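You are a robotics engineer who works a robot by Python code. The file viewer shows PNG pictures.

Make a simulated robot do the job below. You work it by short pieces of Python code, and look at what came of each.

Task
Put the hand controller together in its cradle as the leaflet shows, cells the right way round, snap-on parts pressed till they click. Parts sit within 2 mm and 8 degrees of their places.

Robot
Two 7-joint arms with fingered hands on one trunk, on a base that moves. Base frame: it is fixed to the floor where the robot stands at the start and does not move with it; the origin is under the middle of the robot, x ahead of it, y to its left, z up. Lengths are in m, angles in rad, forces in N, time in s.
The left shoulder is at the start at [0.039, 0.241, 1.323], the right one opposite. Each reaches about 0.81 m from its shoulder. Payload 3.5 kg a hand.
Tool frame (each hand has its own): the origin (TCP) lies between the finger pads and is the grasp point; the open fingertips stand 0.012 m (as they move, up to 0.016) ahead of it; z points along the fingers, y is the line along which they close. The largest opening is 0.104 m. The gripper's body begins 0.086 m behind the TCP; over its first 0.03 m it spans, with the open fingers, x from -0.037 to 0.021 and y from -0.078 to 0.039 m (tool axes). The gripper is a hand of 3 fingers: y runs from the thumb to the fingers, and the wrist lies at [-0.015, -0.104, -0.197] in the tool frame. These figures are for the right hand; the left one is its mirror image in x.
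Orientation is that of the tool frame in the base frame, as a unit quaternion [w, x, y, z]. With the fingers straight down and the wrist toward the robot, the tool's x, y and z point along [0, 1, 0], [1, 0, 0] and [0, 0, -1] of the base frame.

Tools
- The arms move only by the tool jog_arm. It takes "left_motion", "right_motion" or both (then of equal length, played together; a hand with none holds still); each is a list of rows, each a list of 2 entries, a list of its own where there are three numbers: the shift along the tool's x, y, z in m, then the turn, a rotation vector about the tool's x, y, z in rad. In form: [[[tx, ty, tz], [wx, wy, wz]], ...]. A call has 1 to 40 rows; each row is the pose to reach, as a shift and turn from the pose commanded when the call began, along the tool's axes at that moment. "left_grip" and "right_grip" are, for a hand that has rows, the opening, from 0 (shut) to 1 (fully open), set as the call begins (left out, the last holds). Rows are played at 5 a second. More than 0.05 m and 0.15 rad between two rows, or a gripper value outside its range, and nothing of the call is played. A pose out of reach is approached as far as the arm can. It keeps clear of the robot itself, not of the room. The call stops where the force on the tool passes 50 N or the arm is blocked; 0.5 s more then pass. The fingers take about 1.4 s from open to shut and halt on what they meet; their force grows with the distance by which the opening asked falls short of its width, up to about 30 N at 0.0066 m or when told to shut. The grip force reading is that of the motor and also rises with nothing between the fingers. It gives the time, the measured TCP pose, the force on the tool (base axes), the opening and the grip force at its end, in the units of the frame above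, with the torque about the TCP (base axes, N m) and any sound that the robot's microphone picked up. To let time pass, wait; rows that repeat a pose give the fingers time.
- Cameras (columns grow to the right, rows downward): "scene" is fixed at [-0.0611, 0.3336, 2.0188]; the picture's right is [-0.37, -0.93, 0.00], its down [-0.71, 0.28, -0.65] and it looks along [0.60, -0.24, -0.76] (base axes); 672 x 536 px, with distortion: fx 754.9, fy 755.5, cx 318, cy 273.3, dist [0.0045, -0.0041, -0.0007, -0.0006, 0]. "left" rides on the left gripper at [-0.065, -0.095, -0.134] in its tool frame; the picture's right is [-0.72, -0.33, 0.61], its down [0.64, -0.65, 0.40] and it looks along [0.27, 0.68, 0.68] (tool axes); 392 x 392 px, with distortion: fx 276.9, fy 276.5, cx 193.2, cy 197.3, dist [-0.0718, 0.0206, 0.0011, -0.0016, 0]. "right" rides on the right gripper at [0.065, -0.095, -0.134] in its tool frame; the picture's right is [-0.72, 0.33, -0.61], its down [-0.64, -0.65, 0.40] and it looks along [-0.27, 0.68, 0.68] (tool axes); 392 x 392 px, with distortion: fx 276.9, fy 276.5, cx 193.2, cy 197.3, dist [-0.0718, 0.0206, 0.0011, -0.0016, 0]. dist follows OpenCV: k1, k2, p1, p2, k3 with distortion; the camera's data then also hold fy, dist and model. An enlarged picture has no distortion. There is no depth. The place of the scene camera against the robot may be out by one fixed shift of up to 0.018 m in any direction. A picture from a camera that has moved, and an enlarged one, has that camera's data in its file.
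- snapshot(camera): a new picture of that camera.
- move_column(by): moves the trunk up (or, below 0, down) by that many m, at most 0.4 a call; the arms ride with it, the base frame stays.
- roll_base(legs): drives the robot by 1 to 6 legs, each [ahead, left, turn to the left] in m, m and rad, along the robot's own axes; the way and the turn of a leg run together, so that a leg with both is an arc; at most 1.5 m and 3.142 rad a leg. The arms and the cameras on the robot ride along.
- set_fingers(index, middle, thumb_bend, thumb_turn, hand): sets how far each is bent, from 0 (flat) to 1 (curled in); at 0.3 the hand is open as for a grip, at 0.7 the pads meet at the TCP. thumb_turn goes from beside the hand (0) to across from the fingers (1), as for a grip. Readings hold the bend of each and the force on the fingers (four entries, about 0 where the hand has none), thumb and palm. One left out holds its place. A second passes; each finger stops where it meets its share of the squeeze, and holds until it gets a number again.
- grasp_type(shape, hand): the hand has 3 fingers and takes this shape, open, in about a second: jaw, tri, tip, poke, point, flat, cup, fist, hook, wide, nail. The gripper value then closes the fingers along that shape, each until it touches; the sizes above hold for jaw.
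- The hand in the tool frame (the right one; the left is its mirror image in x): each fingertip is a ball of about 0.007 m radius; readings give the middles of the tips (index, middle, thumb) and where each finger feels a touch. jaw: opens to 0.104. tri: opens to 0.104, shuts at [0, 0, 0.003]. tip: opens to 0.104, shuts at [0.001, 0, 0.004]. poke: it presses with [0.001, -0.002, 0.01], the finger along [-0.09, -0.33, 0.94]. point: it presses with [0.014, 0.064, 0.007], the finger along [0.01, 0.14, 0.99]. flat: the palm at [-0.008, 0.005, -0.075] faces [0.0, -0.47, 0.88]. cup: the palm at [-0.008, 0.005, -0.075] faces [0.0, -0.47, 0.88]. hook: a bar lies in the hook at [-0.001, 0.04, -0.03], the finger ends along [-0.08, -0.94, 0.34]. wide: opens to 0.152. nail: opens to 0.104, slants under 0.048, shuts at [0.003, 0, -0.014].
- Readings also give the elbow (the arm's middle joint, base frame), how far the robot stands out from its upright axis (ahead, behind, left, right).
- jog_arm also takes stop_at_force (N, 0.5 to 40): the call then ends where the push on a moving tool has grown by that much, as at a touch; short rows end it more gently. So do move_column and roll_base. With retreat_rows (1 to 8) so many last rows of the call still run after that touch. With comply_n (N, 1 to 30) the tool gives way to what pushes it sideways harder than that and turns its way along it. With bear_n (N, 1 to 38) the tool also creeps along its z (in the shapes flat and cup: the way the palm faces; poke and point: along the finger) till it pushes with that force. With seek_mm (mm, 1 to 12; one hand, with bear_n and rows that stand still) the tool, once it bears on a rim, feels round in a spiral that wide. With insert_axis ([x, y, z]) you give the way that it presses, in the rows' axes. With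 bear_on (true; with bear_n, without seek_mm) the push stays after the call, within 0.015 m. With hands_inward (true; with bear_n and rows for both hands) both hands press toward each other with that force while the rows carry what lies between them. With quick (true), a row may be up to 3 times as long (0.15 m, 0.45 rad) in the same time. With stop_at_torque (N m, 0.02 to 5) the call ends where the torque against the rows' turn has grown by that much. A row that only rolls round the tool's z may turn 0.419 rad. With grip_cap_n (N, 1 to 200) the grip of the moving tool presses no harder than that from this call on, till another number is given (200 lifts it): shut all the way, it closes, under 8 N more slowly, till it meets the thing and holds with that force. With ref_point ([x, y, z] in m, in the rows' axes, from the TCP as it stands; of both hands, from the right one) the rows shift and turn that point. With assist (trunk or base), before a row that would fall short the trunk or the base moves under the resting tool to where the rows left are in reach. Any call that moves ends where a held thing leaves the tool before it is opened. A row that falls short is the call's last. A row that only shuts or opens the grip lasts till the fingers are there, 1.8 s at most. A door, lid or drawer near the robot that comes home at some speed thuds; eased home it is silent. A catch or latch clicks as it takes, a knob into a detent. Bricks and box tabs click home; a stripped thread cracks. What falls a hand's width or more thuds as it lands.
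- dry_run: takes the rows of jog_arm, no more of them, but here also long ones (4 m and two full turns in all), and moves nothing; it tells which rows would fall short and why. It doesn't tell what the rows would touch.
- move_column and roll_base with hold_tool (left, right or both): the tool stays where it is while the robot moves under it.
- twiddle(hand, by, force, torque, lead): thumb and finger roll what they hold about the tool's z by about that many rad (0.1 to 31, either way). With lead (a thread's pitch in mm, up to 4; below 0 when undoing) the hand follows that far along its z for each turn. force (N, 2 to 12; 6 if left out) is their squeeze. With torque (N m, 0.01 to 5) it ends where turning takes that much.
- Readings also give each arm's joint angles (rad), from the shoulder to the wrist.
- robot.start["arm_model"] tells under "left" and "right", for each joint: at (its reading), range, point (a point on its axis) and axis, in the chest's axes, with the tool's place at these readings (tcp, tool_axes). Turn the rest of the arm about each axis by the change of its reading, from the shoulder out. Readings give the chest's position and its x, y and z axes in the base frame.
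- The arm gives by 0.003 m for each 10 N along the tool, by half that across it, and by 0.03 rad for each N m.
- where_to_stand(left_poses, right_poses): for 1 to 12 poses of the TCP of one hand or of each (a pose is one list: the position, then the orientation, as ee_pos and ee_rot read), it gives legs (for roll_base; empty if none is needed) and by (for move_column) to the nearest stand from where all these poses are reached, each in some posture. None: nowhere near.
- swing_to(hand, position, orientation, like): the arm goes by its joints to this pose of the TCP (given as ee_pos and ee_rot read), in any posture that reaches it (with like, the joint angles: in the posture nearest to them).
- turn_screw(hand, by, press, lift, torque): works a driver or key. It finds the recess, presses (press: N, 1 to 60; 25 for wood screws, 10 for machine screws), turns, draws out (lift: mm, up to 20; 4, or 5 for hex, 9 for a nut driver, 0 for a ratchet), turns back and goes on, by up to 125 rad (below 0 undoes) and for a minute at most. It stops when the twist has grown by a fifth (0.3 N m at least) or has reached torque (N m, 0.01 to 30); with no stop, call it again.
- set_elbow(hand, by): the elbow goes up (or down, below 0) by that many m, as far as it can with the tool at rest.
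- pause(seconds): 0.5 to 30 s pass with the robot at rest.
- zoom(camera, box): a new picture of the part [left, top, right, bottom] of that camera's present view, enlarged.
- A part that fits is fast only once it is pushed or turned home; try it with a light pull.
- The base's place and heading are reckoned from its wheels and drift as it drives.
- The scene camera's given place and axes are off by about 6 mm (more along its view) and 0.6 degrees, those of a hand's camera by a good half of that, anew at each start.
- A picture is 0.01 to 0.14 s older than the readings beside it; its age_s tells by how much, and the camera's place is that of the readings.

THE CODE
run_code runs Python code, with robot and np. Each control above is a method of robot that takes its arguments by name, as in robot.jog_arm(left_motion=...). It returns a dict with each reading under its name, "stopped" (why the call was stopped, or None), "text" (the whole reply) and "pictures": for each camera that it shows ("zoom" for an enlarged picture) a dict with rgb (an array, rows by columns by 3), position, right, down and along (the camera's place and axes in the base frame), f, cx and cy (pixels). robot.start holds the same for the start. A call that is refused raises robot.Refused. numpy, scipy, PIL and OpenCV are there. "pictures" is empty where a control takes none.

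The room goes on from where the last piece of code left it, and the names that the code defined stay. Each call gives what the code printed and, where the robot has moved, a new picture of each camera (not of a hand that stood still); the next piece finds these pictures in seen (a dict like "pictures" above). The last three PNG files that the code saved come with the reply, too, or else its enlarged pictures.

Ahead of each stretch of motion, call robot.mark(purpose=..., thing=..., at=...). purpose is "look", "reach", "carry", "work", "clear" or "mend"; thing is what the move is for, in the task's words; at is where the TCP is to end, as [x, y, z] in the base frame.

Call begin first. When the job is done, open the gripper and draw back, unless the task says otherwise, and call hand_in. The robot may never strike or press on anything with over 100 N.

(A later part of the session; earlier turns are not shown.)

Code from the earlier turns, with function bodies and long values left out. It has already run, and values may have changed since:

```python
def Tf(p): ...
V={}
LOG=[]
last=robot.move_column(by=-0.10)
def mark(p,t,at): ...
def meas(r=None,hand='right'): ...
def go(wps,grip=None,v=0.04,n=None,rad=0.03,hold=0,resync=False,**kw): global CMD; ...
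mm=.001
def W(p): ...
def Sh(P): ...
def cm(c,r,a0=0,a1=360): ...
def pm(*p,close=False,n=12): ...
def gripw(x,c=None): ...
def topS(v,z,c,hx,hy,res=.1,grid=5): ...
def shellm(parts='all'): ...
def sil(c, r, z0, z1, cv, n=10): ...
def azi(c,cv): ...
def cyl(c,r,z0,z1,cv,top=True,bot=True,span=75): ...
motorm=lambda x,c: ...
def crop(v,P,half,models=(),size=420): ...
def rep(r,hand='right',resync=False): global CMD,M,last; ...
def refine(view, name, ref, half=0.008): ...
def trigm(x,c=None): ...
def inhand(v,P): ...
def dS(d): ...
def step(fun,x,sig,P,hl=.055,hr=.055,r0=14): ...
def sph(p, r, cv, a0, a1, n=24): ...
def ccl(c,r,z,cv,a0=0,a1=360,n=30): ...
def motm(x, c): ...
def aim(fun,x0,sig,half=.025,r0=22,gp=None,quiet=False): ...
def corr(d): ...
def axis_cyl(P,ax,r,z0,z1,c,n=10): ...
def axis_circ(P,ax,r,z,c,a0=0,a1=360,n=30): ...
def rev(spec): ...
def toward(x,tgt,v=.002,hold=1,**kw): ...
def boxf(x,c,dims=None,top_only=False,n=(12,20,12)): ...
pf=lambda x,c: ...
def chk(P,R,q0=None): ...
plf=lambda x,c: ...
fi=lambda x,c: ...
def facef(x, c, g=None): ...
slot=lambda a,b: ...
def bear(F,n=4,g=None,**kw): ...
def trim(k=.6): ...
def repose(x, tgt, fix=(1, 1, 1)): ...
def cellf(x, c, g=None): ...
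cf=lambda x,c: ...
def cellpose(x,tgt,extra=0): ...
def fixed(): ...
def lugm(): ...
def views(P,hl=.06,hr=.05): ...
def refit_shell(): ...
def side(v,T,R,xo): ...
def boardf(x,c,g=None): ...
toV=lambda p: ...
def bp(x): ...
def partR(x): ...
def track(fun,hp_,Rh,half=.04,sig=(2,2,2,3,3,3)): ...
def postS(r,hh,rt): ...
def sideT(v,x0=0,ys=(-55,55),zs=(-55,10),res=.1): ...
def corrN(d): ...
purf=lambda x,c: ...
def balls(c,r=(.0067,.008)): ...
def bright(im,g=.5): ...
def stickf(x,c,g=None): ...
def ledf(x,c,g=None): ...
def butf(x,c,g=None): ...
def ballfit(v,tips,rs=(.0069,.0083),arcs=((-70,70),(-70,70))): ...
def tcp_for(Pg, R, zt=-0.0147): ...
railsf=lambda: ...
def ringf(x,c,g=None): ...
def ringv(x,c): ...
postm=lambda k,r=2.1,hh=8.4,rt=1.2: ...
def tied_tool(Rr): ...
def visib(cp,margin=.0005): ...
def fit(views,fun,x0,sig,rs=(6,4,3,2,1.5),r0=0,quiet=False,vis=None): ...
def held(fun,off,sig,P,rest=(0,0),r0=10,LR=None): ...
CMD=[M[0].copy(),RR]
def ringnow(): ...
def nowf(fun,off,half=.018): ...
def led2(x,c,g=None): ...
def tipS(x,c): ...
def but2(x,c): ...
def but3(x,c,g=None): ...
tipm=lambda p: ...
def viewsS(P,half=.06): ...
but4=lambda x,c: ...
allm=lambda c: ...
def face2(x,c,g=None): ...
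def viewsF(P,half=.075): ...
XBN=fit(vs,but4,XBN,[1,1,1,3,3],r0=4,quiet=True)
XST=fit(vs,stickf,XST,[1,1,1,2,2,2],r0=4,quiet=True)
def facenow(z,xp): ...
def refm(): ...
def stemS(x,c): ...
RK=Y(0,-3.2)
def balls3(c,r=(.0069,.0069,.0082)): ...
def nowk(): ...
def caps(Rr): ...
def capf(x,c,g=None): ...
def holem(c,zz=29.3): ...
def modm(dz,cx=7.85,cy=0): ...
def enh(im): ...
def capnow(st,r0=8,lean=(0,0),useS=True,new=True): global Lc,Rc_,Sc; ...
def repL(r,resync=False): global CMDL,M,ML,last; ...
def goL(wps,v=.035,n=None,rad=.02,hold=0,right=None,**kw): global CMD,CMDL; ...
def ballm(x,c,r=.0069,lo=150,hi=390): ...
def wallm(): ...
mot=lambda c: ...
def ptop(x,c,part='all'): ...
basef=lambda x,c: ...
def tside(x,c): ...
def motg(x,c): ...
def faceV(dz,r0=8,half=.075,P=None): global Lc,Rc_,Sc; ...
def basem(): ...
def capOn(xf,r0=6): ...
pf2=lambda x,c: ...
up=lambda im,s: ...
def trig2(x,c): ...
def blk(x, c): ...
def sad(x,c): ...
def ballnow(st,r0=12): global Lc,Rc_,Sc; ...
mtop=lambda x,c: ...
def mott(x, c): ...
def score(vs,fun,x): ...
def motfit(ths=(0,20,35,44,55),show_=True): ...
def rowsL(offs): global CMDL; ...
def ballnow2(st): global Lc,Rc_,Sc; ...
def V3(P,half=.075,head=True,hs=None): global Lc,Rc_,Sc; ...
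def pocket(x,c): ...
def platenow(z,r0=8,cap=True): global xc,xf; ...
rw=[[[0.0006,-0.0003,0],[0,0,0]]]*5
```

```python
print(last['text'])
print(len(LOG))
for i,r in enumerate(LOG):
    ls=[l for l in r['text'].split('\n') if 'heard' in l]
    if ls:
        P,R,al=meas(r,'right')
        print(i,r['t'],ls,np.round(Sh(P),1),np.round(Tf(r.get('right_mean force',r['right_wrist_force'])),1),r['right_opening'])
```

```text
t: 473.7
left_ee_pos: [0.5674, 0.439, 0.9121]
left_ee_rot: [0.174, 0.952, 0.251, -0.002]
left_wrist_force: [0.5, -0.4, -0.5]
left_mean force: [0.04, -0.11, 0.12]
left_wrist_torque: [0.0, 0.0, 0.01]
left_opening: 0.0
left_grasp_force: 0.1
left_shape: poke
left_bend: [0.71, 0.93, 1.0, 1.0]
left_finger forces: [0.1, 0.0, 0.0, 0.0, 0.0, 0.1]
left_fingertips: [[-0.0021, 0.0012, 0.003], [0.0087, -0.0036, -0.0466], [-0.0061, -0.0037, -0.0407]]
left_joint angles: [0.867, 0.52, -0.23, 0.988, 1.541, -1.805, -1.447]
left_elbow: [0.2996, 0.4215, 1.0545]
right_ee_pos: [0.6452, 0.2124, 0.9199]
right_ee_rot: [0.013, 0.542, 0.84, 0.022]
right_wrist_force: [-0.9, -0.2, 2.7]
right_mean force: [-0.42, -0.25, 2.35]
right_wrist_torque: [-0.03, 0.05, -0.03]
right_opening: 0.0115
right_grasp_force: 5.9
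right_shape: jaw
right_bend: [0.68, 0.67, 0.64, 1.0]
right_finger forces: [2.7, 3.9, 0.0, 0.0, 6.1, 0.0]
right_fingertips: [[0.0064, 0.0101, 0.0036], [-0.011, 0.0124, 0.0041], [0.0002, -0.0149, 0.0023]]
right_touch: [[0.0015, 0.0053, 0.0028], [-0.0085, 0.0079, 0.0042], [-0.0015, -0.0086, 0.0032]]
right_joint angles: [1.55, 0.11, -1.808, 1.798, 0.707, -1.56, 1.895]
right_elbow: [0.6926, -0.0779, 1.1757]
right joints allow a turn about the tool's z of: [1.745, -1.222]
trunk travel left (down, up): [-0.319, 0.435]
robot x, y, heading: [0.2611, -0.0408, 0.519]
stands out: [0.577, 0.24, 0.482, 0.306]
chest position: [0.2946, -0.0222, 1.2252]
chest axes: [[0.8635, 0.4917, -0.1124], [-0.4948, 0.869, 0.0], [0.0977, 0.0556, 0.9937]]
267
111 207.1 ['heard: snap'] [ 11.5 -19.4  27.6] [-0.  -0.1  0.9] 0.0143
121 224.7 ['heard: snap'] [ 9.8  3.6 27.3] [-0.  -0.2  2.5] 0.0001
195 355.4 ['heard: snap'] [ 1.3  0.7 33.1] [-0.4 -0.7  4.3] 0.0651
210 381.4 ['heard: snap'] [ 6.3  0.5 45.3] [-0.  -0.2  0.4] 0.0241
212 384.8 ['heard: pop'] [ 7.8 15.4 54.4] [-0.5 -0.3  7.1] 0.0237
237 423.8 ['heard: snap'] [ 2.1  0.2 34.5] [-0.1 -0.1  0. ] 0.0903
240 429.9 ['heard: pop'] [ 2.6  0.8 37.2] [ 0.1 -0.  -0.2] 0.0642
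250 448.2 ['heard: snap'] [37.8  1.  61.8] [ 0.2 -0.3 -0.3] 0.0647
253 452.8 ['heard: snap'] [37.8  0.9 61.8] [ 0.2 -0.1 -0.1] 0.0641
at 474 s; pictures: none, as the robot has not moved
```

```python
def lg(a,b):
    for i in range(a,b):
        r=LOG[i];P,R,al=meas(r,'right')
        ex=[l for l in r['text'].split('\n') if not l.startswith(('t:','left_','right_','trunk tr','robot x','stands out','chest ','left joints','right joints'))]
        print(i,r['t'],np.round(Sh(P),1),np.round(Tf(r.get('right_mean force',r['right_wrist_force'])),1),np.round(Tf(r['right_wrist_force']),1),r['right_shape'],r['right_opening'],r['right_grasp_force'],ex)
lg(104,124);print();lg(190,267)
```

```text
104 194.4 [341.3 -13.5   4.5] [ 0.8 -0.2  2.8] [0.  0.5 2.9] nail 0.0061 4.9 []
105 196.0 [341.1 -13.8  19.7] [-0.2  0.4  0.2] [-0.2  0.4  0.2] nail 0.0049 4.8 []
106 199.6 [ 7.6 -7.9 31.4] [ 0.5  0.4 -0.2] [ 0.5  0.4 -0.2] nail 0.0048 4.9 []
107 201.2 [10.9 -7.6 22.2] [ 0.1 -0.4  1.6] [ 0.1 -0.4  1.6] nail 0.0044 4.8 []
108 202.8 [10.8 -7.5 22.1] [-0.   0.   0.2] [-0.1 -0.8  0.2] nail 0.0131 0.1 []
109 204.4 [18.2 -7.8 46.4] [-0.4  0.4 -0.5] [-0.4  0.4 -0.5] nail 0.0131 0.0 []
110 205.9 [ 10.7 -19.7  30. ] [ 0.5 -0.4  0.2] [ 0.5 -0.4  0.2] nail 0.0131 0.1 []
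111 207.1 [ 11.5 -19.4  27.6] [-0.  -0.1  0.9] [-1.1  0.2  1.1] nail 0.0143 0.0 ['heard: snap']
112 208.3 [ 11.  -19.4  27.2] [-0.2 -0.5  4.4] [ 0.7 -0.6  6.6] nail 0.0139 0.1 []
113 211.9 [368.4  25.9  19. ] [0.5 0.6 0.5] [0.5 0.6 0.5] nail 0.0161 0.0 []
114 212.9 [369.3  25.5  11.1] [ 0.  -0.2  0.1] [ 0.  -0.2  0.1] nail 0.0161 0.0 []
115 214.8 [367.9  25.2  10.9] [ 0.1 -0.1 -0. ] [0.7 0.2 1.2] nail 0.0001 5.1 []
116 216.4 [368.   25.3  26.9] [ 1.  -0.5  0.5] [ 1.  -0.5  0.5] nail 0.0001 4.5 []
117 220.6 [ 8.5  3.2 38.3] [ 1.1 -0.6 -0.3] [ 1.1 -0.6 -0.3] nail 0.0001 5.0 []
118 222.1 [ 9.3  2.2 30. ] [-0.3 -0.4  0.3] [-0.3 -0.4  0.3] nail 0.0001 4.8 []
119 222.8 [10.1  2.8 30.1] [ 0.3  0.9 -1. ] [ 0.3  0.9 -1. ] nail 0.0001 5.4 []
120 223.4 [ 9.6  3.5 28.6] [ 0.6 -0.1  0.5] [ 0.6 -0.1  0.5] nail 0.0001 5.4 []
121 224.7 [ 9.8  3.6 27.3] [-0.  -0.2  2.5] [-0.7 -0.7  3.7] nail 0.0001 4.5 ['heard: snap']
122 227.0 [ 9.2  3.  28.2] [ 0.5 -0.1  4.4] [-0.5 -0.4  5.5] nail 0.0275 0.0 []
123 228.9 [22.8  2.6 51.2] [ 0.  -0.7  0. ] [ 0.  -0.7  0. ] nail 0.0223 0.0 []

190 349.3 [ 1.1  1.3 52.9] [ 0.5 -1.1  0.2] [ 0.5 -1.1  0.2] jaw 0.0658 6.4 []
191 350.9 [ 1.5  0.6 40.2] [ 0.7 -0.1 -0.7] [ 0.7 -0.1 -0.7] jaw 0.0658 6.8 []
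192 352.2 [ 0.8  0.2 36.8] [-0.1  0.3 -0.8] [-0.1  0.3 -0.8] jaw 0.0658 7.0 []
193 353.4 [ 0.8  0.2 35.3] [ 0.3 -1.3 -1.2] [ 0.3 -1.3 -1.2] jaw 0.0658 6.7 []
194 354.0 [ 1.1  0.7 35. ] [-0.6 -1.1 -0.2] [-0.6 -1.1 -0.2] jaw 0.0658 6.9 []
195 355.4 [ 1.3  0.7 33.1] [-0.4 -0.7  4.3] [-0.2 -0.7  5.9] jaw 0.0651 6.6 ['heard: snap']
196 356.7 [ 1.3  0.8 33.5] [ 1.3 -0.1  0.1] [ 1.3 -0.1  0.1] jaw 0.0652 7.2 []
197 358.0 [ 1.3  1.  34. ] [ 0.   0.1 -1. ] [ 0.8  0.6 -0.5] jaw 0.0652 6.8 []
198 359.0 [ 1.3  0.6 33.6] [0.6 1.7 1.9] [0.6 1.7 1.9] jaw 0.0652 7.5 []
199 360.4 [ 1.8  0.1 32.4] [0.7 0.7 0.9] [ 0.   0.5 -0.5] jaw 0.0782 0.0 []
200 362.2 [22.2  0.8 60.9] [-0.6 -0.4 -0.6] [-0.6 -0.4 -0.6] jaw 0.0782 0.0 []
201 365.2 [288.1  23.8  33.1] [0.5 0.1 0.3] [0.5 0.1 0.3] jaw 0.0257 0.0 []
202 366.9 [287.6  24.4  19. ] [0.3 0.3 0.1] [0.3 0.3 0.1] jaw 0.0257 0.0 []
203 368.8 [287.8  24.7  18.9] [ 0.1 -0.1  0.5] [-0.2 -0.2  0.2] jaw 0.0109 5.0 []
204 370.4 [287.6  24.7  32.1] [ 1.2 -0.1  1.3] [ 1.2 -0.1  1.3] jaw 0.0109 3.2 []
205 374.2 [ 5.  -0.7 56. ] [0.2 0.2 0. ] [0.2 0.2 0. ] jaw 0.0106 5.7 []
206 375.8 [ 7.   0.7 49.1] [0.3 0.3 0.5] [0.3 0.3 0.5] jaw 0.0106 5.2 []
207 377.1 [ 6.8  0.7 47.7] [ 0.5 -0.2  1.3] [ 0.5 -0.2  1.3] jaw 0.0106 5.6 []
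208 378.1 [ 6.7  0.7 44.9] [ 0.1 -0.   1.8] [-0.1 -0.8  4.6] jaw 0.0109 6.2 []
209 379.1 [ 6.3  0.5 44.8] [-0.8 -0.3  5.2] [-0.  -0.1  5.8] jaw 0.0091 11.7 []
210 381.4 [ 6.3  0.5 45.3] [-0.  -0.2  0.4] [ 0.4 -0.2  0.5] jaw 0.0241 0.1 ['heard: snap']
211 383.2 [ 7.9 15.4 55.6] [-0.8  0.  -0.1] [-0.8  0.  -0.1] jaw 0.0243 0.0 []
212 384.8 [ 7.8 15.4 54.4] [-0.5 -0.3  7.1] [0.4 0.1 9.2] jaw 0.0237 0.0 ['heard: pop']
213 386.7 [ 7.4 15.6 55. ] [ 0.2 -1.3 -0.2] [ 0.2 -1.3 -0.2] jaw 0.0256 0.1 []
214 388.6 [ 5.7  0.3 47.2] [-0.6 -0.5  0.1] [-0.6 -0.5  0.1] jaw 0.028 0.1 []
215 390.4 [ 5.7  0.4 47.2] [0.2 0.1 0. ] [ 0.4 -0.4  0.1] jaw 0.0103 4.1 []
216 391.9 [ 5.7  0.4 49.7] [-0.4 -0.5 -0.9] [-0.4 -0.5 -0.9] jaw 0.0102 4.3 []
217 393.4 [ 6.2  1.  47.5] [-0.9  0.2  2.2] [-0.9  0.2  2.2] jaw 0.0098 4.7 []
218 394.4 [ 6.   0.8 46.5] [0.3 0.2 2.3] [-0.3 -0.3  2.9] jaw 0.0091 6.2 []
219 395.4 [ 5.7  0.9 46.2] [0.  0.2 3.7] [ 0.3 -0.3  3.8] jaw 0.0091 6.7 []
220 396.7 [ 5.8  1.1 46.3] [ 0.  -0.   4.8] [0.5 0.4 5.7] jaw 0.0091 6.2 []
221 399.1 [ 6.3  1.2 44.8] [-0.   0.2 -0.4] [-0.   0.2 -0.4] jaw 0.0223 0.0 []
222 399.8 [ 6.7  0.6 47.3] [ 0.3 -0.5 -1.2] [ 0.3 -0.5 -1.2] jaw 0.0226 0.0 []
223 401.4 [ 6.8  0.6 47.2] [-0.   0.1  0.4] [ 0.4  0.2 -0.4] jaw 0.0078 6.1 []
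224 403.2 [ 5.8  0.3 49.6] [-0.2  0.  -0.8] [ 0.1 -0.5 -1. ] jaw 0.0083 4.3 []
225 404.6 [ 8.3 -0.1 49.9] [ 0.3  1.1 -0.5] [ 0.4  1.2 -0.7] jaw 0.0083 4.1 []
226 405.9 [ 9.5  0.4 49.6] [-0.1  1.3 -0.4] [-0.6  0.5 -0.1] jaw 0.007 4.5 []
227 407.4 [ 6.6 -0.5 48.6] [-0.7  1.6 -0.8] [-0.7  1.6 -0.8] jaw 0.0087 5.5 []
228 408.9 [ 6.1  0.3 49.5] [-0.  -0.  -0.7] [ 0.4 -1.  -1. ] jaw 0.0094 6.2 []
229 410.2 [ 5.3  0.4 47.6] [ 0.3 -0.8  1.3] [ 0.3 -0.8  1.3] jaw 0.0096 6.5 []
230 411.9 [ 4.5  0.3 46.2] [-0.3 -0.3  3.9] [-1.6  0.4  6.1] jaw 0.01 5.7 []
231 412.9 [ 5.4 -0.  45.3] [ 1.  -0.   1.2] [ 1.  -0.   1.2] jaw 0.0236 0.0 []
232 415.4 [ 0.2  1.3 33.3] [-0.1 -0.5  0.4] [-0.1 -0.5  0.4] jaw 0.0903 0.0 []
233 417.0 [ 0.4  1.4 33.4] [ 0.  -0.2  0.7] [ 0.  -0.2  0.7] jaw 0.0903 0.1 []
234 419.4 [ 1.6  0.7 33.8] [-0.9  0.1  0.1] [-0.9  0.1  0.1] jaw 0.0903 0.1 []
235 420.7 [ 1.7  0.7 33.8] [-0.2  0.3 -0.2] [-0.2  0.3 -0.2] jaw 0.0903 0.0 []
236 421.6 [ 1.7  0.7 33.9] [-0.5  0.2 -0.5] [-0.5  0.2 -0.5] jaw 0.0903 0.1 []
237 423.8 [ 2.1  0.2 34.5] [-0.1 -0.1  0. ] [-0.   0.2 -0.7] jaw 0.0903 0.1 ['heard: snap']
238 426.0 [ 2.1  0.5 34.7] [ 1.   0.1 -0. ] [ 2.7  0.7 -0.1] jaw 0.0648 17.7 []
239 427.6 [ 2.1  0.9 34.7] [ 0.3  0.8 -7.1] [ 0.3  1.2 -7. ] jaw 0.0647 18.2 []
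240 429.9 [ 2.6  0.8 37.2] [ 0.1 -0.  -0.2] [-1.2  0.1  0.6] jaw 0.0642 18.0 ['heard: pop']
241 432.0 [ 1.2  0.6 46.4] [-0.1 -0.6 -0.3] [-0.1 -0.6 -0.3] jaw 0.0639 17.7 []
242 434.9 [37.9  0.4 62.2] [-0.2 -0.5  0.2] [-0.2 -0.5  0.2] jaw 0.063 17.8 []
243 436.7 [37.8  1.2 61.8] [ 0.6 -0.3 -0.6] [ 0.6 -0.3 -0.6] jaw 0.063 18.4 []
244 437.8 [37.8  1.2 61.7] [-0.3  0.7 -0.8] [-0.3  0.7 -0.8] jaw 0.063 17.8 []
245 439.2 [37.8  1.2 61.7] [0.4 0.  0.1] [0.4 0.  0.1] jaw 0.063 18.2 []
246 441.0 [37.8  1.2 61.7] [ 0.5  0.9 -0.5] [ 0.5  0.9 -0.5] jaw 0.063 17.5 []
247 442.5 [37.8  1.2 61.7] [ 0.5 -0.2 -0.6] [ 0.5 -0.2 -0.6] jaw 0.063 18.3 []
248 444.3 [37.8  1.2 61.7] [-0.4  0.5 -0.9] [-0.4  0.5 -0.9] jaw 0.0638 18.4 []
249 446.7 [37.8  1.2 61.7] [ 0.6 -0.1 -0.2] [ 0.6 -0.1 -0.2] jaw 0.0648 18.6 []
250 448.2 [37.8  1.  61.8] [ 0.2 -0.3 -0.3] [ 0.6  0.2 -1.3] jaw 0.0647 18.1 ['heard: snap']
251 450.4 [37.8  1.2 61.7] [-0.2 -0.2  0.2] [-0.2 -0.2  0.2] jaw 0.0642 17.7 []
252 451.4 [37.8  1.2 61.7] [-1.4 -0.4 -0.3] [-1.4 -0.4 -0.3] jaw 0.0641 18.4 []
253 452.8 [37.8  0.9 61.8] [ 0.2 -0.1 -0.1] [-0.  -0.3 -0.2] jaw 0.0641 17.9 ['heard: snap']
254 455.9 [37.8  1.2 61.6] [-0.3  0.1  1. ] [-0.3  0.1  1. ] jaw 0.0631 18.1 []
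255 459.3 [ 1.6  0.6 47.8] [-0.8  0.6 -0.7] [-0.8  0.6 -0.7] jaw 0.0622 18.0 []
256 460.6 [ 1.5  0.  43.8] [-0.1  0.2  0.1] [-0.1  0.2  0.1] jaw 0.0622 17.8 []
257 462.1 [ 0.5  0.3 38.6] [0.6 0.3 0. ] [0.6 0.3 0. ] jaw 0.0622 18.0 []
258 463.2 [ 1.   1.3 36.9] [-0.2  0.4 -0.1] [-0.2  0.4 -0.1] jaw 0.0622 18.0 []
259 464.3 [ 1.8  0.7 35.1] [-0.1  0.1 -0.2] [0.1 0.  0.1] jaw 0.0622 18.3 []
260 465.9 [ 1.8  0.6 35.2] [ 0.8  0.5 -0.6] [ 0.8  0.5 -0.6] jaw 0.0822 0.1 []
261 467.2 [ 6.5  0.2 48.4] [-0.2  0.2 -0.2] [-0.2  0.2 -0.2] jaw 0.0822 0.2 []
262 469.4 [ 6.6  0.4 48.3] [ 0.1  0.2 -0.1] [-0.7  0.4 -1. ] jaw 0.0254 0.0 []
263 471.1 [ 6.1  0.9 47.4] [ 0.1 -0.1  0.1] [-0.3  0.3  1.1] jaw 0.0117 3.8 []
264 471.8 [ 6.1  0.9 47.5] [ 0.1 -0.2 -0.3] [ 0.1 -0.2 -0.3] jaw 0.0115 4.1 []
265 472.5 [ 6.5  1.3 47.4] [-1.4 -0.  -0.6] [-1.4 -0.  -0.6] jaw 0.0115 4.2 []
266 473.7 [ 5.7  1.5 45.9] [-0.5 -0.1  2.4] [-0.9  0.2  2.7] jaw 0.0115 5.9 []
at 474 s; pictures: none, as the robot has not moved
```

```python
bear(5.5,n=6)
platenow(32.6)
```

```text
t 475.1 meas [674.8, -73.2, 919.3] [-0.2, -3.0, 0.2] cmd [675.7, -74.0, 918.3] F [-0.0, 0.1, 5.2] open 0.0099 grip 6.2 [2.8, 4.0, 0.0, 0.0, 6.1, 0.0]
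   tips [[6.4, 10.1, 3.6], [-10.7, 10.6, 3.9], [0.2, -14.9, 2.3]] touch [[2.4, 6.2, 2.8], [-8.7, 7.6, 3.5], [-1.2, -8.8, 3.1]] q [1.55, 0.11, -1.81, 1.8, 0.7, -1.56, 1.9]
tie right [ 1. -5.] q 0.75 d [ 0.2  0.1 -0.9 -1.   0.8  2.5] rms 0.54
tie scene [-1. -1.] q 0.95 d [-0.6 -0.  -0.  -0.1  0.1  0.1] rms 0.40
tie left [ 4. -1.] q 0.94 d [-0.2  0.6 -0.2  0.6  0.4 -1. ] rms 0.46
fit [674.02 -67.8  906.12  -0.62   0.09  -0.18] +- [0.03 0.03 0.04 0.14 0.09 0.1 ] w [0.65, 0.52, 0.32]
plate [-0.51 -0.16 32.52]
fit [674.64 -76.49 905.81  -0.44   2.21] +- [0.25 0.22 0.12 1.1  0.81] w [0.18, 0.18]
cap [ 8.18  0.42 32.21]
at 475 s; pictures: scene, a.png
```

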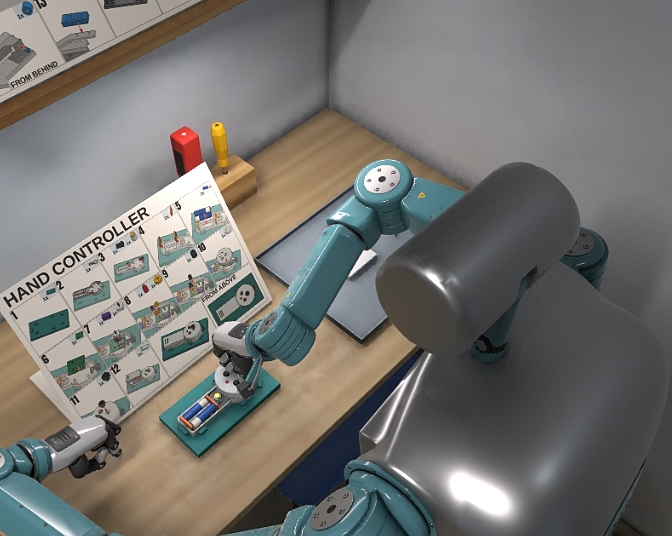

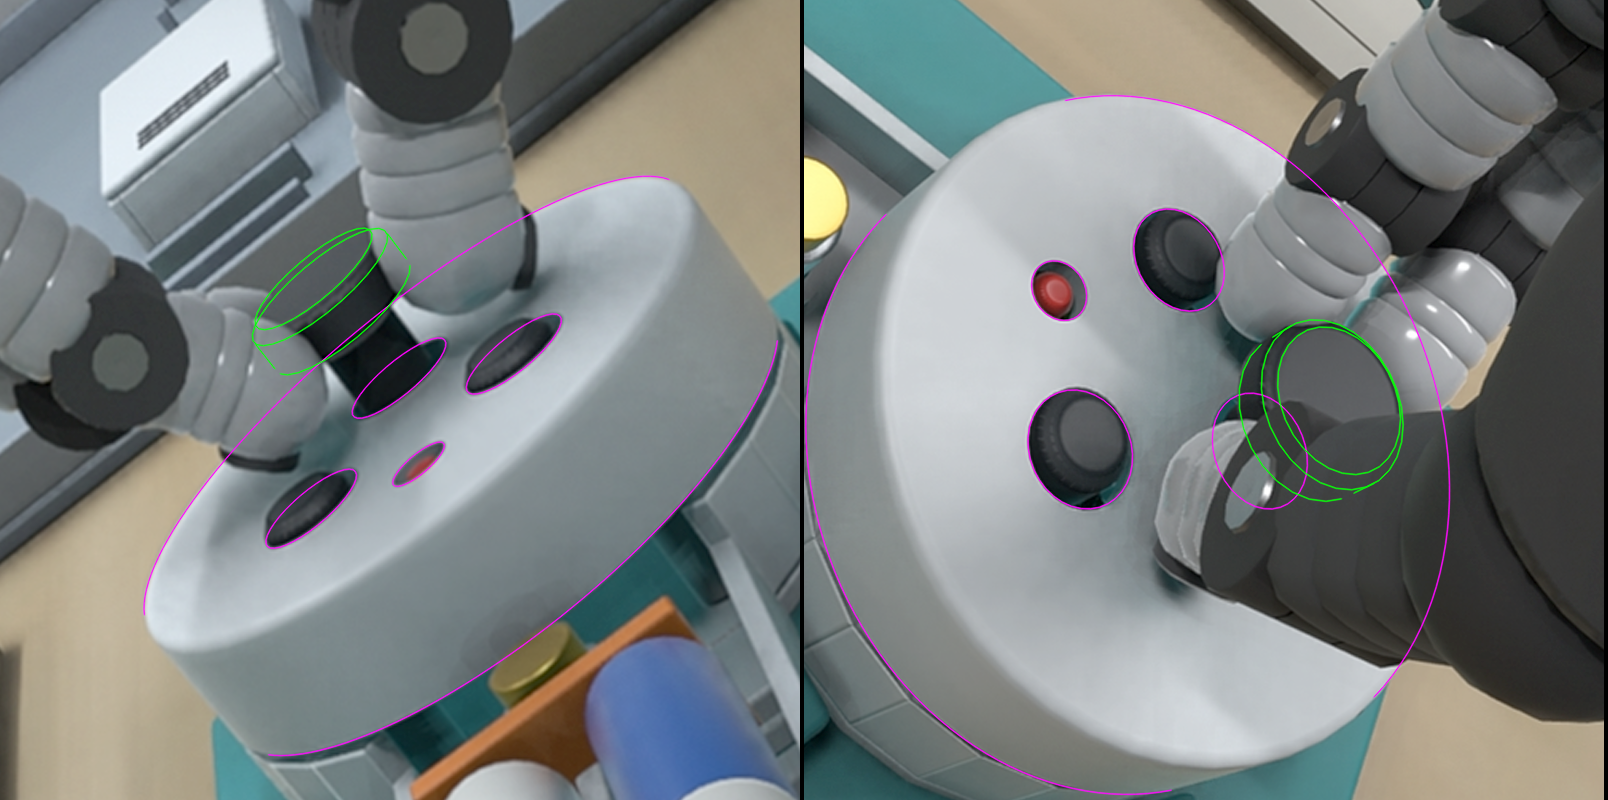

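```python
go([(CMD[0]+[0,-.0008,.0018],RK)],n=3,hold=2)
platenow(32.6)
```

```text
t 476.2 meas [675.0, -74.4, 918.9] [-0.2, -3.0, 0.1] cmd [674.8, -74.0, 919.4] F [0.7, 0.6, 3.4] open 0.0097 grip 6.2 [3.3, 3.7, 0.0, 0.1, 5.6, 0.0]
   tips [[6.4, 10.1, 3.6], [-10.7, 10.6, 3.9], [0.2, -14.9, 2.3]] touch [[2.9, 6.0, 4.1], [-7.4, 7.3, 3.5], [-1.2, -8.9, 2.8]] q [1.55, 0.11, -1.81, 1.8, 0.7, -1.56, 1.9]
tie right [ 2. -3.] q 0.76 d [ 0.2 -0.6  0.5 -0.9 -0.3  0.9] rms 0.56
tie scene [-1. -1.] q 0.95 d [-0.6 -0.  -0.  -0.1  0.1  0.1] rms 0.40
tie left [ 5. -1.] q 0.94 d [-0.2  0.6 -0.2  0.5  0.5 -0.8] rms 0.47
fit [673.98 -67.77 906.18  -0.56   0.16  -0.21] +- [0.03 0.03 0.04 0.14 0.1  0.1 ] w [0.65, 0.51, 0.34]
plate [-0.54 -0.2  32.58]
fit [674.03 -76.66 906.12  -0.97  -0.02] +- [0.24 0.2  0.11 1.03 0.71] w [0.18, 0.21]
cap [ 8.35 -0.19 32.52]
at 476 s; pictures: scene, a.png
```

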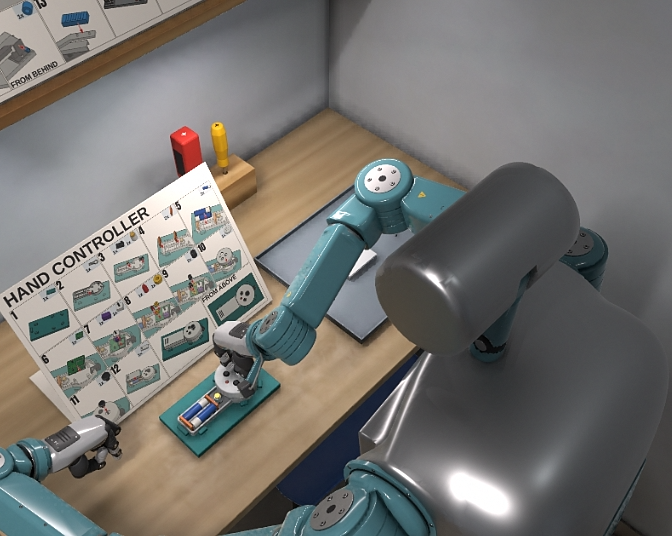

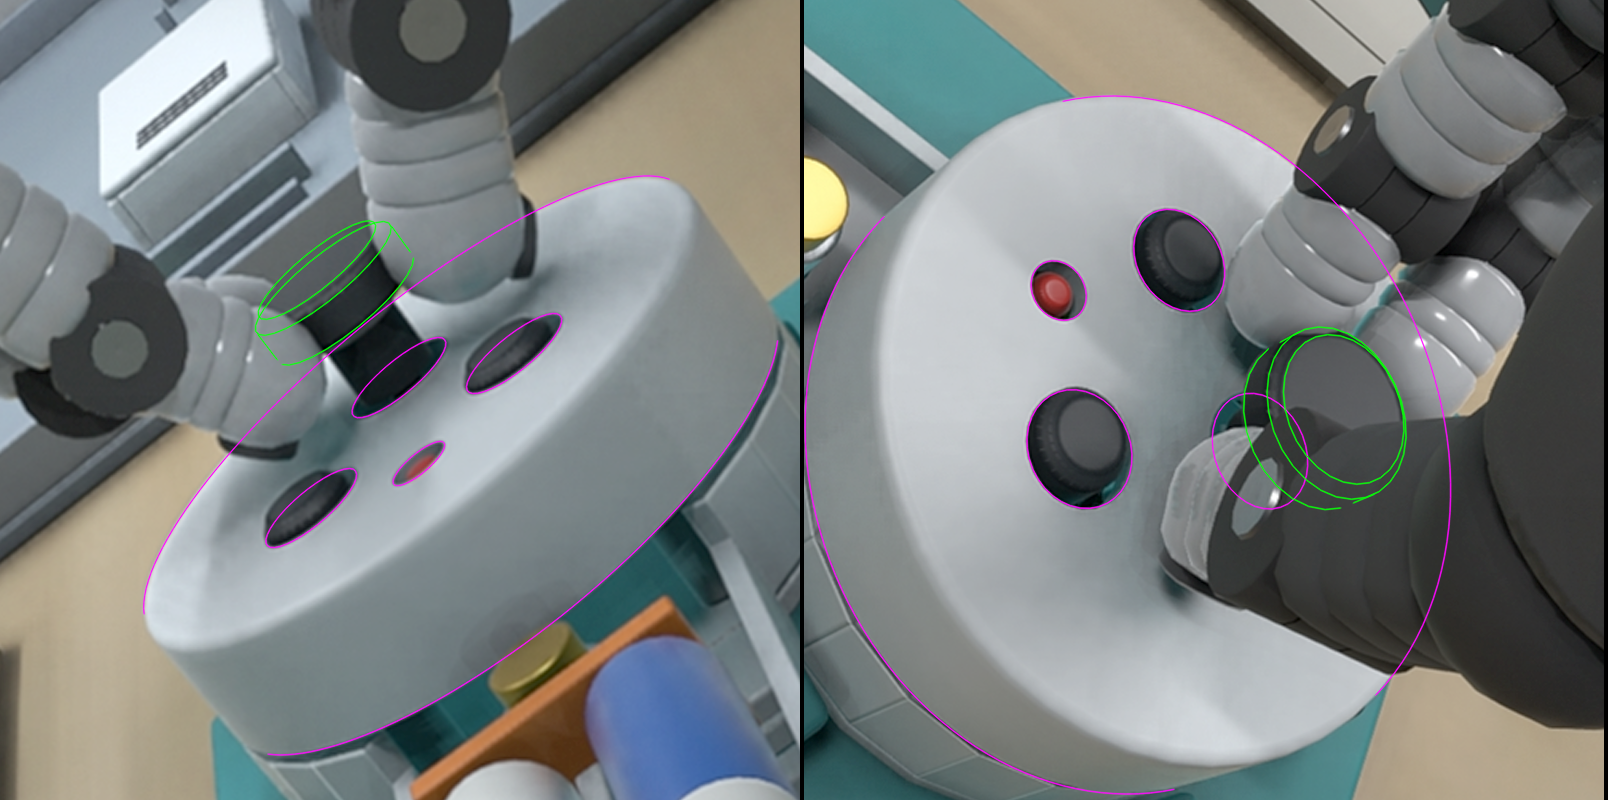

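```python
Lb,Rb=Lc,Rc_
go([(CMD[0]+[0,0,.0018],RK)],n=3,hold=2)
platenow(32.6)
```

```text
t 477.3 meas [675.2, -75.1, 919.9] [-0.2, -2.9, 0.2] cmd [674.8, -74.0, 921.2] F [-0.3, 0.3, 0.4] open 0.0111 grip 3.8 [2.2, 2.6, 0.1, 0.0, 4.4, 0.0]
   tips [[6.4, 10.1, 3.6], [-11.4, 12.3, 3.6], [1.3, -15.0, 2.8]] touch [[3.6, 6.2, 3.0], [-9.2, 7.0, 4.6], [-0.5, -9.2, 3.6]] q [1.55, 0.12, -1.81, 1.8, 0.71, -1.56, 1.9]
tie right [ 3. -4.] q 0.76 d [ 0.4 -0.2 -0.2 -1.   0.1  2.1] rms 0.54
tie scene [-1. -1.] q 0.95 d [-0.6 -0.  -0.  -0.1  0.1  0.1] rms 0.40
tie left [ 4. -1.] q 0.94 d [-0.3  1.   0.1  0.7  0.2 -0.7] rms 0.49
fit [674.02 -67.79 906.15  -0.56   0.09  -0.2 ] +- [0.03 0.03 0.04 0.13 0.09 0.1 ] w [0.67, 0.54, 0.35]
plate [-0.52 -0.15 32.55]
fit [674.5  -77.25 906.31  -1.03  -0.46] +- [0.22 0.2  0.11 1.05 0.71] w [0.15, 0.21]
cap [ 8.94  0.27 32.71]
at 477 s; pictures: scene, a.png
```

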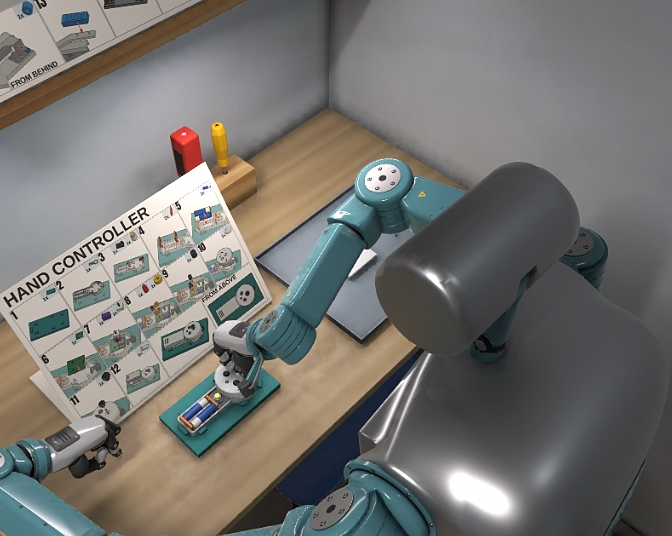

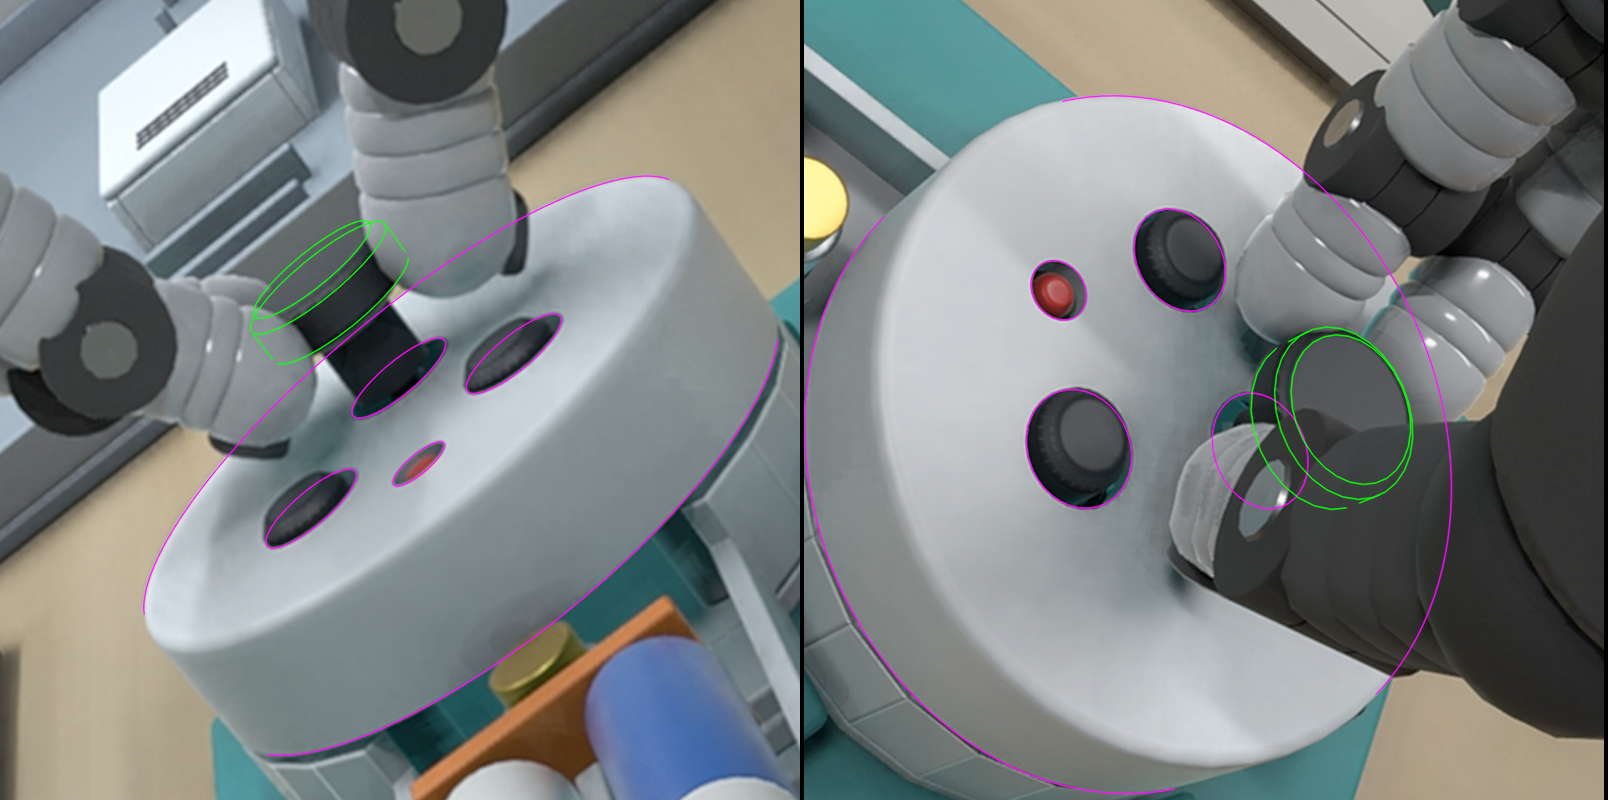

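```python
Lb,Rb=Lc,Rc_
go([(CMD[0]+[-.0002,.0003,.0022],RK)],n=3,hold=2)
platenow(32.6)
```

```text
t 478.4 meas [675.2, -75.3, 922.5] [-0.2, -3.0, 0.1] cmd [674.6, -73.7, 923.4] F [-0.2, -0.0, -0.0] open 0.0112 grip 4.7 [2.2, 2.7, 0.1, 0.1, 4.1, 0.1]
   tips [[6.4, 10.1, 3.6], [-11.4, 12.3, 3.6], [1.3, -15.0, 2.8]] touch [[3.4, 5.6, 2.3], [-8.0, 7.3, 4.0], [-1.4, -9.1, 3.0]] q [1.55, 0.12, -1.8, 1.81, 0.71, -1.57, 1.89]
tie right [ 6. -5.] q 0.75 d [-0.7 -0.1  0.5 -0.9  0.6  2.3] rms 0.54
tie scene [-1. -1.] q 0.95 d [-0.6 -0.  -0.  -0.1  0.1  0.1] rms 0.39
tie left [ 4. -1.] q 0.95 d [-0.3  1.  -0.   0.7  0.3 -0.7] rms 0.48
fit [674.   -67.79 906.13  -0.56   0.14  -0.2 ] +- [0.03 0.03 0.04 0.13 0.09 0.1 ] w [0.66, 0.58, 0.4]
plate [-0.52 -0.18 32.53]
fit [674.56 -77.09 908.32  -1.46  -0.61] +- [0.22 0.2  0.11 1.05 0.67] w [0.16, 0.22]
cap [ 8.78  0.33 34.72]
at 478 s; pictures: scene, a.png
```

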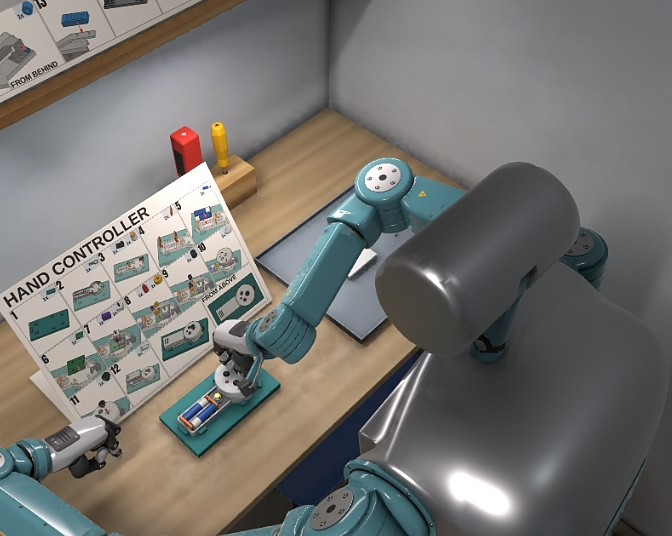

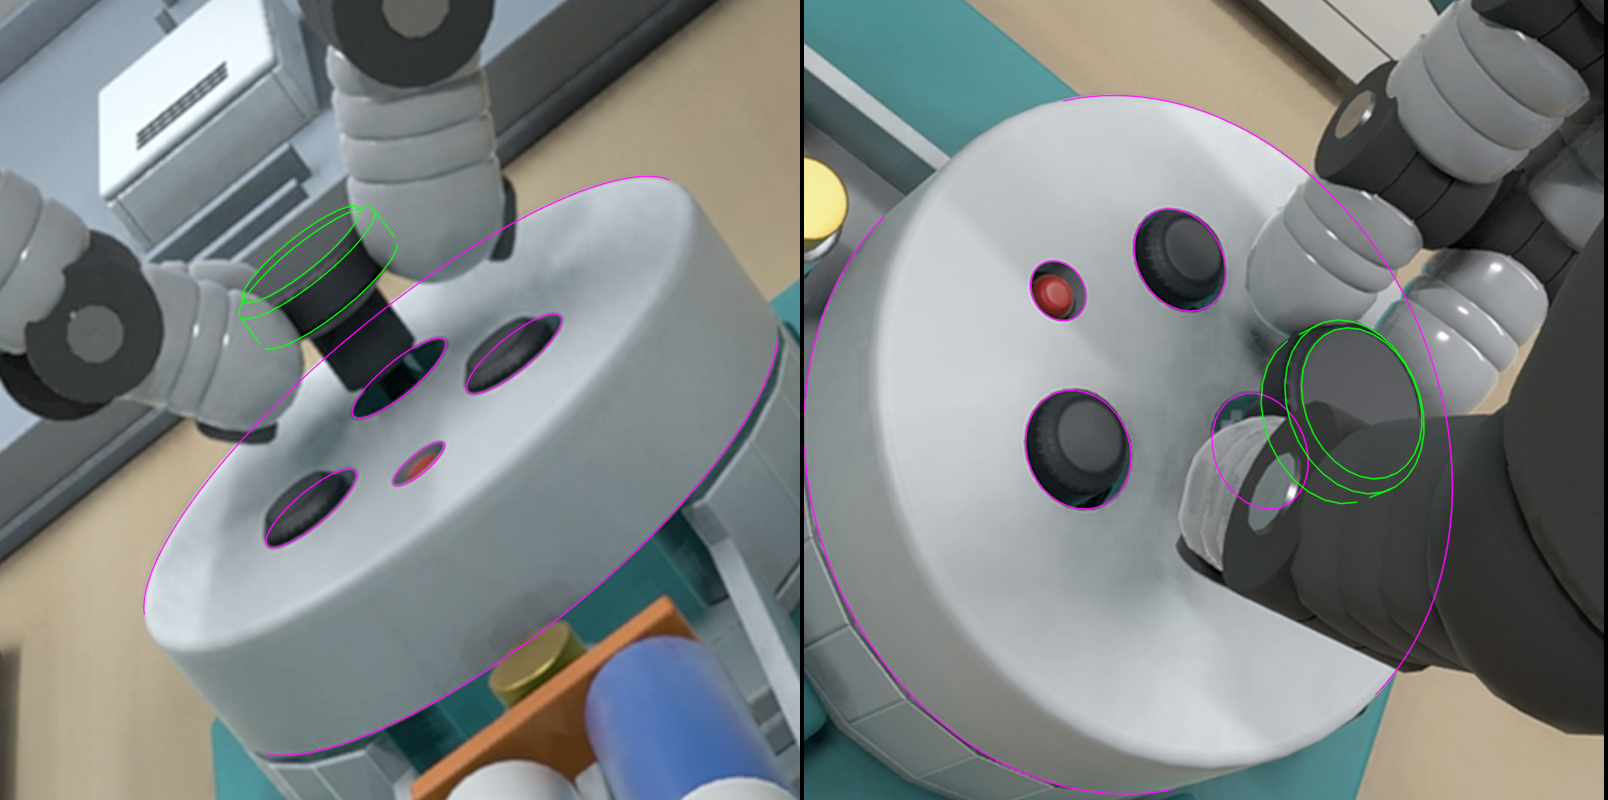

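```python
import types
g=globals()
print([k for k,v in g.items() if isinstance(v,types.FunctionType)])
print([k for k,v in g.items() if not isinstance(v,(types.FunctionType,types.ModuleType)) and not k.startswith('_')])
print(list(V.keys()))
```

```text
['save', 'zm', 'Rm', 'proj', 'ray', 'onz', 'tri', 'norm', 'W', 'ortho', 'least_squares', 'fk', 'Rz', 'ik', 'B', 'Tf', 'qR', 'pose', 'show', 'mosaic', 'add', 'gray', 'hp', 'subpix', 'leafmatch', 'cam', 'grp', 'BA', 'top', 'vh', 'tcp_of', 'tcp', 'Y', 'ang', 'dense', 'rows_for', 'rep', 'go', 'mark', 'leafH', 'tipsW', 'draw', 'look', 'hcat', 'grip', 'meas', 'resect', 'T3', 'frame', 'handfor', 'circ', 'poly', 'wire', 'outl', 'addo', 'map_coordinates', 'gradim', 'samp', 'pn', 'coarse', 'edges', 'place', 'tie', 'fit', 'Sh', 'cm', 'pm', 'gripw', 'topS', 'shellm', 'sil', 'azi', 'cyl', 'motorm', 'crop', 'trim', 'refine', 'trigm', 'bear', 'inhand', 'views', 'dS', 'step', 'sph', 'fi', 'ft', 'ccl', 'motm', 'aim', 'corr', 'axis_cyl', 'axis_circ', 'rev', 'motf', 'toward', 'boxf', 'pf', 'chk', 'plf', 'facef', 'slot', 'repose', 'cellf', 'cf', 'fixed', 'cellpose', 'lugm', 'refm', 'refit_shell', 'boardf', 'side', 'toV', 'bp', 'partR', 'track', 'f', 'postS', 'sideT', 'corrN', 'purf', 'balls', 'bright', 'stickf', 'ledf', 'butf', 'ballfit', 'tcp_for', 'railsf', 'ringf', 'ringv', 'postm', 'tied_tool', 'caps', 'visib', 'held', 'ringnow', 'vi', 'nowf', 'led2', 'tipS', 'but2', 'but3', 'tipm', 'viewsS', 'but4', 'allm', 'face2', 'viewsF', 'facenow', 'capf', 'stemS', 'balls3', 'nowk', 'up', 'capnow', 'holem', 'modm', 'enh', 'f_', 'repL', 'goL', 'ballm', 'wallm', 'mot', 'ptop', 'basef', 'tside', 'motg', 'faceV', 'basem', 'capOn', 'pf2', 'trig2', 'blk', 'sad', 'ballnow', 'mtop', 'mott', 'score', 'motfit', 'rowsL', 'ballnow2', 'V3', 'pocket', 'platenow',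 'lg']
['robot', 'seen', 'r', 'S', 'z', 'z0', 'cs', 'H', 'Hm', 'gx', 'gy', 'q', 'nx', 'ny', 'out', 'wt', 'x0', 'y0', 'u', 'v', 'w', 'leaf', 'zA', 'zB', 'zC', 'n', 'zD', 'zR', 'zL', 'h', 'name', 'obs', 'Ro', 'AM', 'TH', 'R0', 'p', 'pts', 'cR', 'T', 'zc', 'cp', 'P', 'o', 'yaw', 's', 'RT', 'keys', 'last', 'pics', 'hd', 'R', 'Pc', 'Rc', 'zR1', 'zL1', 'V', 'LOG', 't0', 'Pf', 'Rf', 'k', 'SL', 'OBS', 'sift', 'leafS', 'kL', 'dL', 'gL', 'LP', 'lil_matrix', 'CAL', 'PTS', 'MR', 'U', 'Vt', 'MP', 'sL', 'sR', 'rl', 'rr', 'tw', 'vs', 'vl', 'PRI', 'Z3', 'G0', 'G1', 'CMD', 'M', 'Q', 'a', 'b', 'Fs', 'RC', 'OC', 'Ht', 'mm', 'Fh', 'H2', 'ims', 'ims2', 'FS', 'vs3', 'x', 'ZF', 'vt', 'xm', 'xt', 'hT', 'Rt', 'Pt', 'L', 'Rr', 'P0', 'pin', 'tp', 'xi', 'xt_', 'GC', 'd', 'tg', 'hM', 'v2', 'ringm', 'cB', 'uv', 'xp1', 'xp2', 'y', 'vS', 'xf', 'x2', 'x3', 'hP', 'Rn', 'XP1', 'c_', 'ty', 'H1', 'XP2', 'xc1', 'xc2', 'nm', 'sgn', 'CG', 'hC', 'XC1', 'c0', 'xx', 'wps', 'rows', 'Rg', 'EXTRA', 'XC2', 'vb', 'xb', 'FB', 'FS0', 'BG', 'hB', 'c', 'mod', 'px', 'so', 'h0', 'R0h', 'Hh', 'vprev', 'pins', 'xs', 'hh', 'rt', 'vB', 'Pp', 'Ps', 'xp', 'xst', 'PP', 'Lf', 'Sf', 'GN', 'Tp', 'TP', 'off', 'Tq', 'tgt', 'Pn', 'rails', 'Rr2', 'EX0', 'xb2', 'x9', 'ti', 'topP', 'Tt', 'l', 'SG', 'Pl', 'xl', 'xl2', 'xu', 'xu1', 'LG', 'BUG', 'Rn_', 'Ln', 'vv', 'im', 'RN', 'PS', 'Th', 'dd', 'TS', 'offS', 'RS', 'XST', 'XPU', 'PO', 'r0', 'xr', 'P_', 'R_', 'RG', 'Lt', 'PR', 'RR', 'TN', 'offR', 'RNn', 'x1', 'XRN', 'TF', 'RF', 'sc', 'Pg', 'xv', 'i1', 'i2', 'pf_', 'pl_', 'XRF', 'PL', 'yw', 'T_', 'Rl', 'TL', 'RLp', 'offL', 'offL2', 'xl3', 'LG2', 'i0', 'l0', 'xm_', 'XLE', 'bd', 'PB', 'Rb', 'BG3', 'offB', 'XBN', 't', 'dz', 'XBF', 'FG', 'FH', 'PFp', 'RFp', 'GJ', 'Tg', 'TFa', 'offF', 'EXb', 'v0', 'm', 'xs2', 'n_', 'Lp', 'L2', 'XFA', 'xk', 'KG', 'PST',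 'PK', 'RK', 'GK', 'offK', 'tipT', 'i', 'Rp', 'Ph', 'names', 'st', 'Pm', 'z2', 'Pq', 'Lc', 'Rc_', 'Sc', 'row', 'PL0', 'RL0', 'CMDL', 'PARK', 'fdir', 'fpt', 'ax_', 'Rf_', 'RLh', 'PLh', 'Rg2', 'PGp', 'wl', 'wr', 'rl2', 'rr2', 'r1', 'r2', 'ML', 'Pc1', 'b0', 'Tl', 'Rl_', 'xb_', 'F', 'Fm', 'Pb', 'p1', 'p2', 'Pt_', 'Pt2', 'r_', 'xpv', 'xtg', 'Pmo', 'cand', 'h_', 'w_', 'LUG', 'xc', 'CMDup', 'xpu', 'xbd', 'xp_', 'xl_', 'xn_', 'xf_', 'Ppu', 'lv', 'z9', 'z8', 'a0', 'a1', 'xtg2', 'g', 'gm', 'res', 'xs_', 'PLm', 'RLm', 'xmt', 'best', 'th', 'x0_', 'xmo', 'ph', 'cx', 's_', 'd1', 'offs', 'PK2', 'xpk', 'xf2', 'PKc', 'capS', 'capb', 'tgK', 'rw', 'ls', 'al', 'Lb']
['R0', 'L0', 'R1', 'L1', 'R2', 'L2', 'A', 'B', 'C', 'D', 'SL', 'R3', 'L3', 'S3', 'L3b', 'R4', 'R5', 'R6', 'R7', 'L7', 'S7', 'L8', 'R8', 'L9', 'R9', 'L10', 'R10', 'R10b', 'S10', 'L11', 'R11', 'S11', 'R12', 'L12', 'R12b', 'R13', 'L13', 'R14', 'R15', 'R16', 'S16', 'R17', 'S20', 'L20', 'R20', 'R21', 'R22', 'R23']
at 478 s; pictures: none, as the robot has not moved
```

```python
for k in ('SG','FG','FH','BUG','BG3','BG','XST','XPU','XBN','XBF','XLE','PST','KG','XFA'):
    print(k,globals()[k])
print(Sh(np.array(XST[:3])*mm),Sh(np.array(XBN[:3])*mm))
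import glob,os
fs=sorted(glob.glob('*.png'),key=os.path.getmtime);print(fs[-20:],os.getcwd())
```

```text
SG [15.6   9.3   1.92 21.3 ]
FG (9, 6.25, -9, 13, 5.93, -19, 3.22, 35.4)
FH [35.9955 15.7025  0.4571]
BUG (5.2, 11, 3.7, 12.9)
BG3 [ 5.2308 11.1841  3.5776 12.6591  4.    ]
BG (22.0, -21.4, 20.94, 2.35)
XST [673.1907 -76.184  890.1407  -1.4066  -0.1861  -0.406 ]
XPU [659.3689 -78.3373 891.1906  -1.2647  -1.6897   0.2138]
XBN [660.6953 -57.7413 895.3629  -0.4153  -0.8588]
XBF [686.5956 -58.0716 895.4417  -0.1339  -0.2665]
XLE [673.5838 -48.068  890.4437   0.4229   0.5721]
PST [ 7.6533 -0.7387 38.3897]
KG (4.4, 3, 8.9, 9.6, 13.6, 7.7, 14.7)
XFA [673.959  -67.5458 904.9178  -0.7985   0.1353  -0.0591]
[ 7.8672 -1.0309 16.5407] [-10.6403 -13.4299  21.7629]
['leaf.png', 'c.png', 'b.png', 'a.png'] /workdir/runs/start0
at 478 s; pictures: none, as the robot has not moved
```

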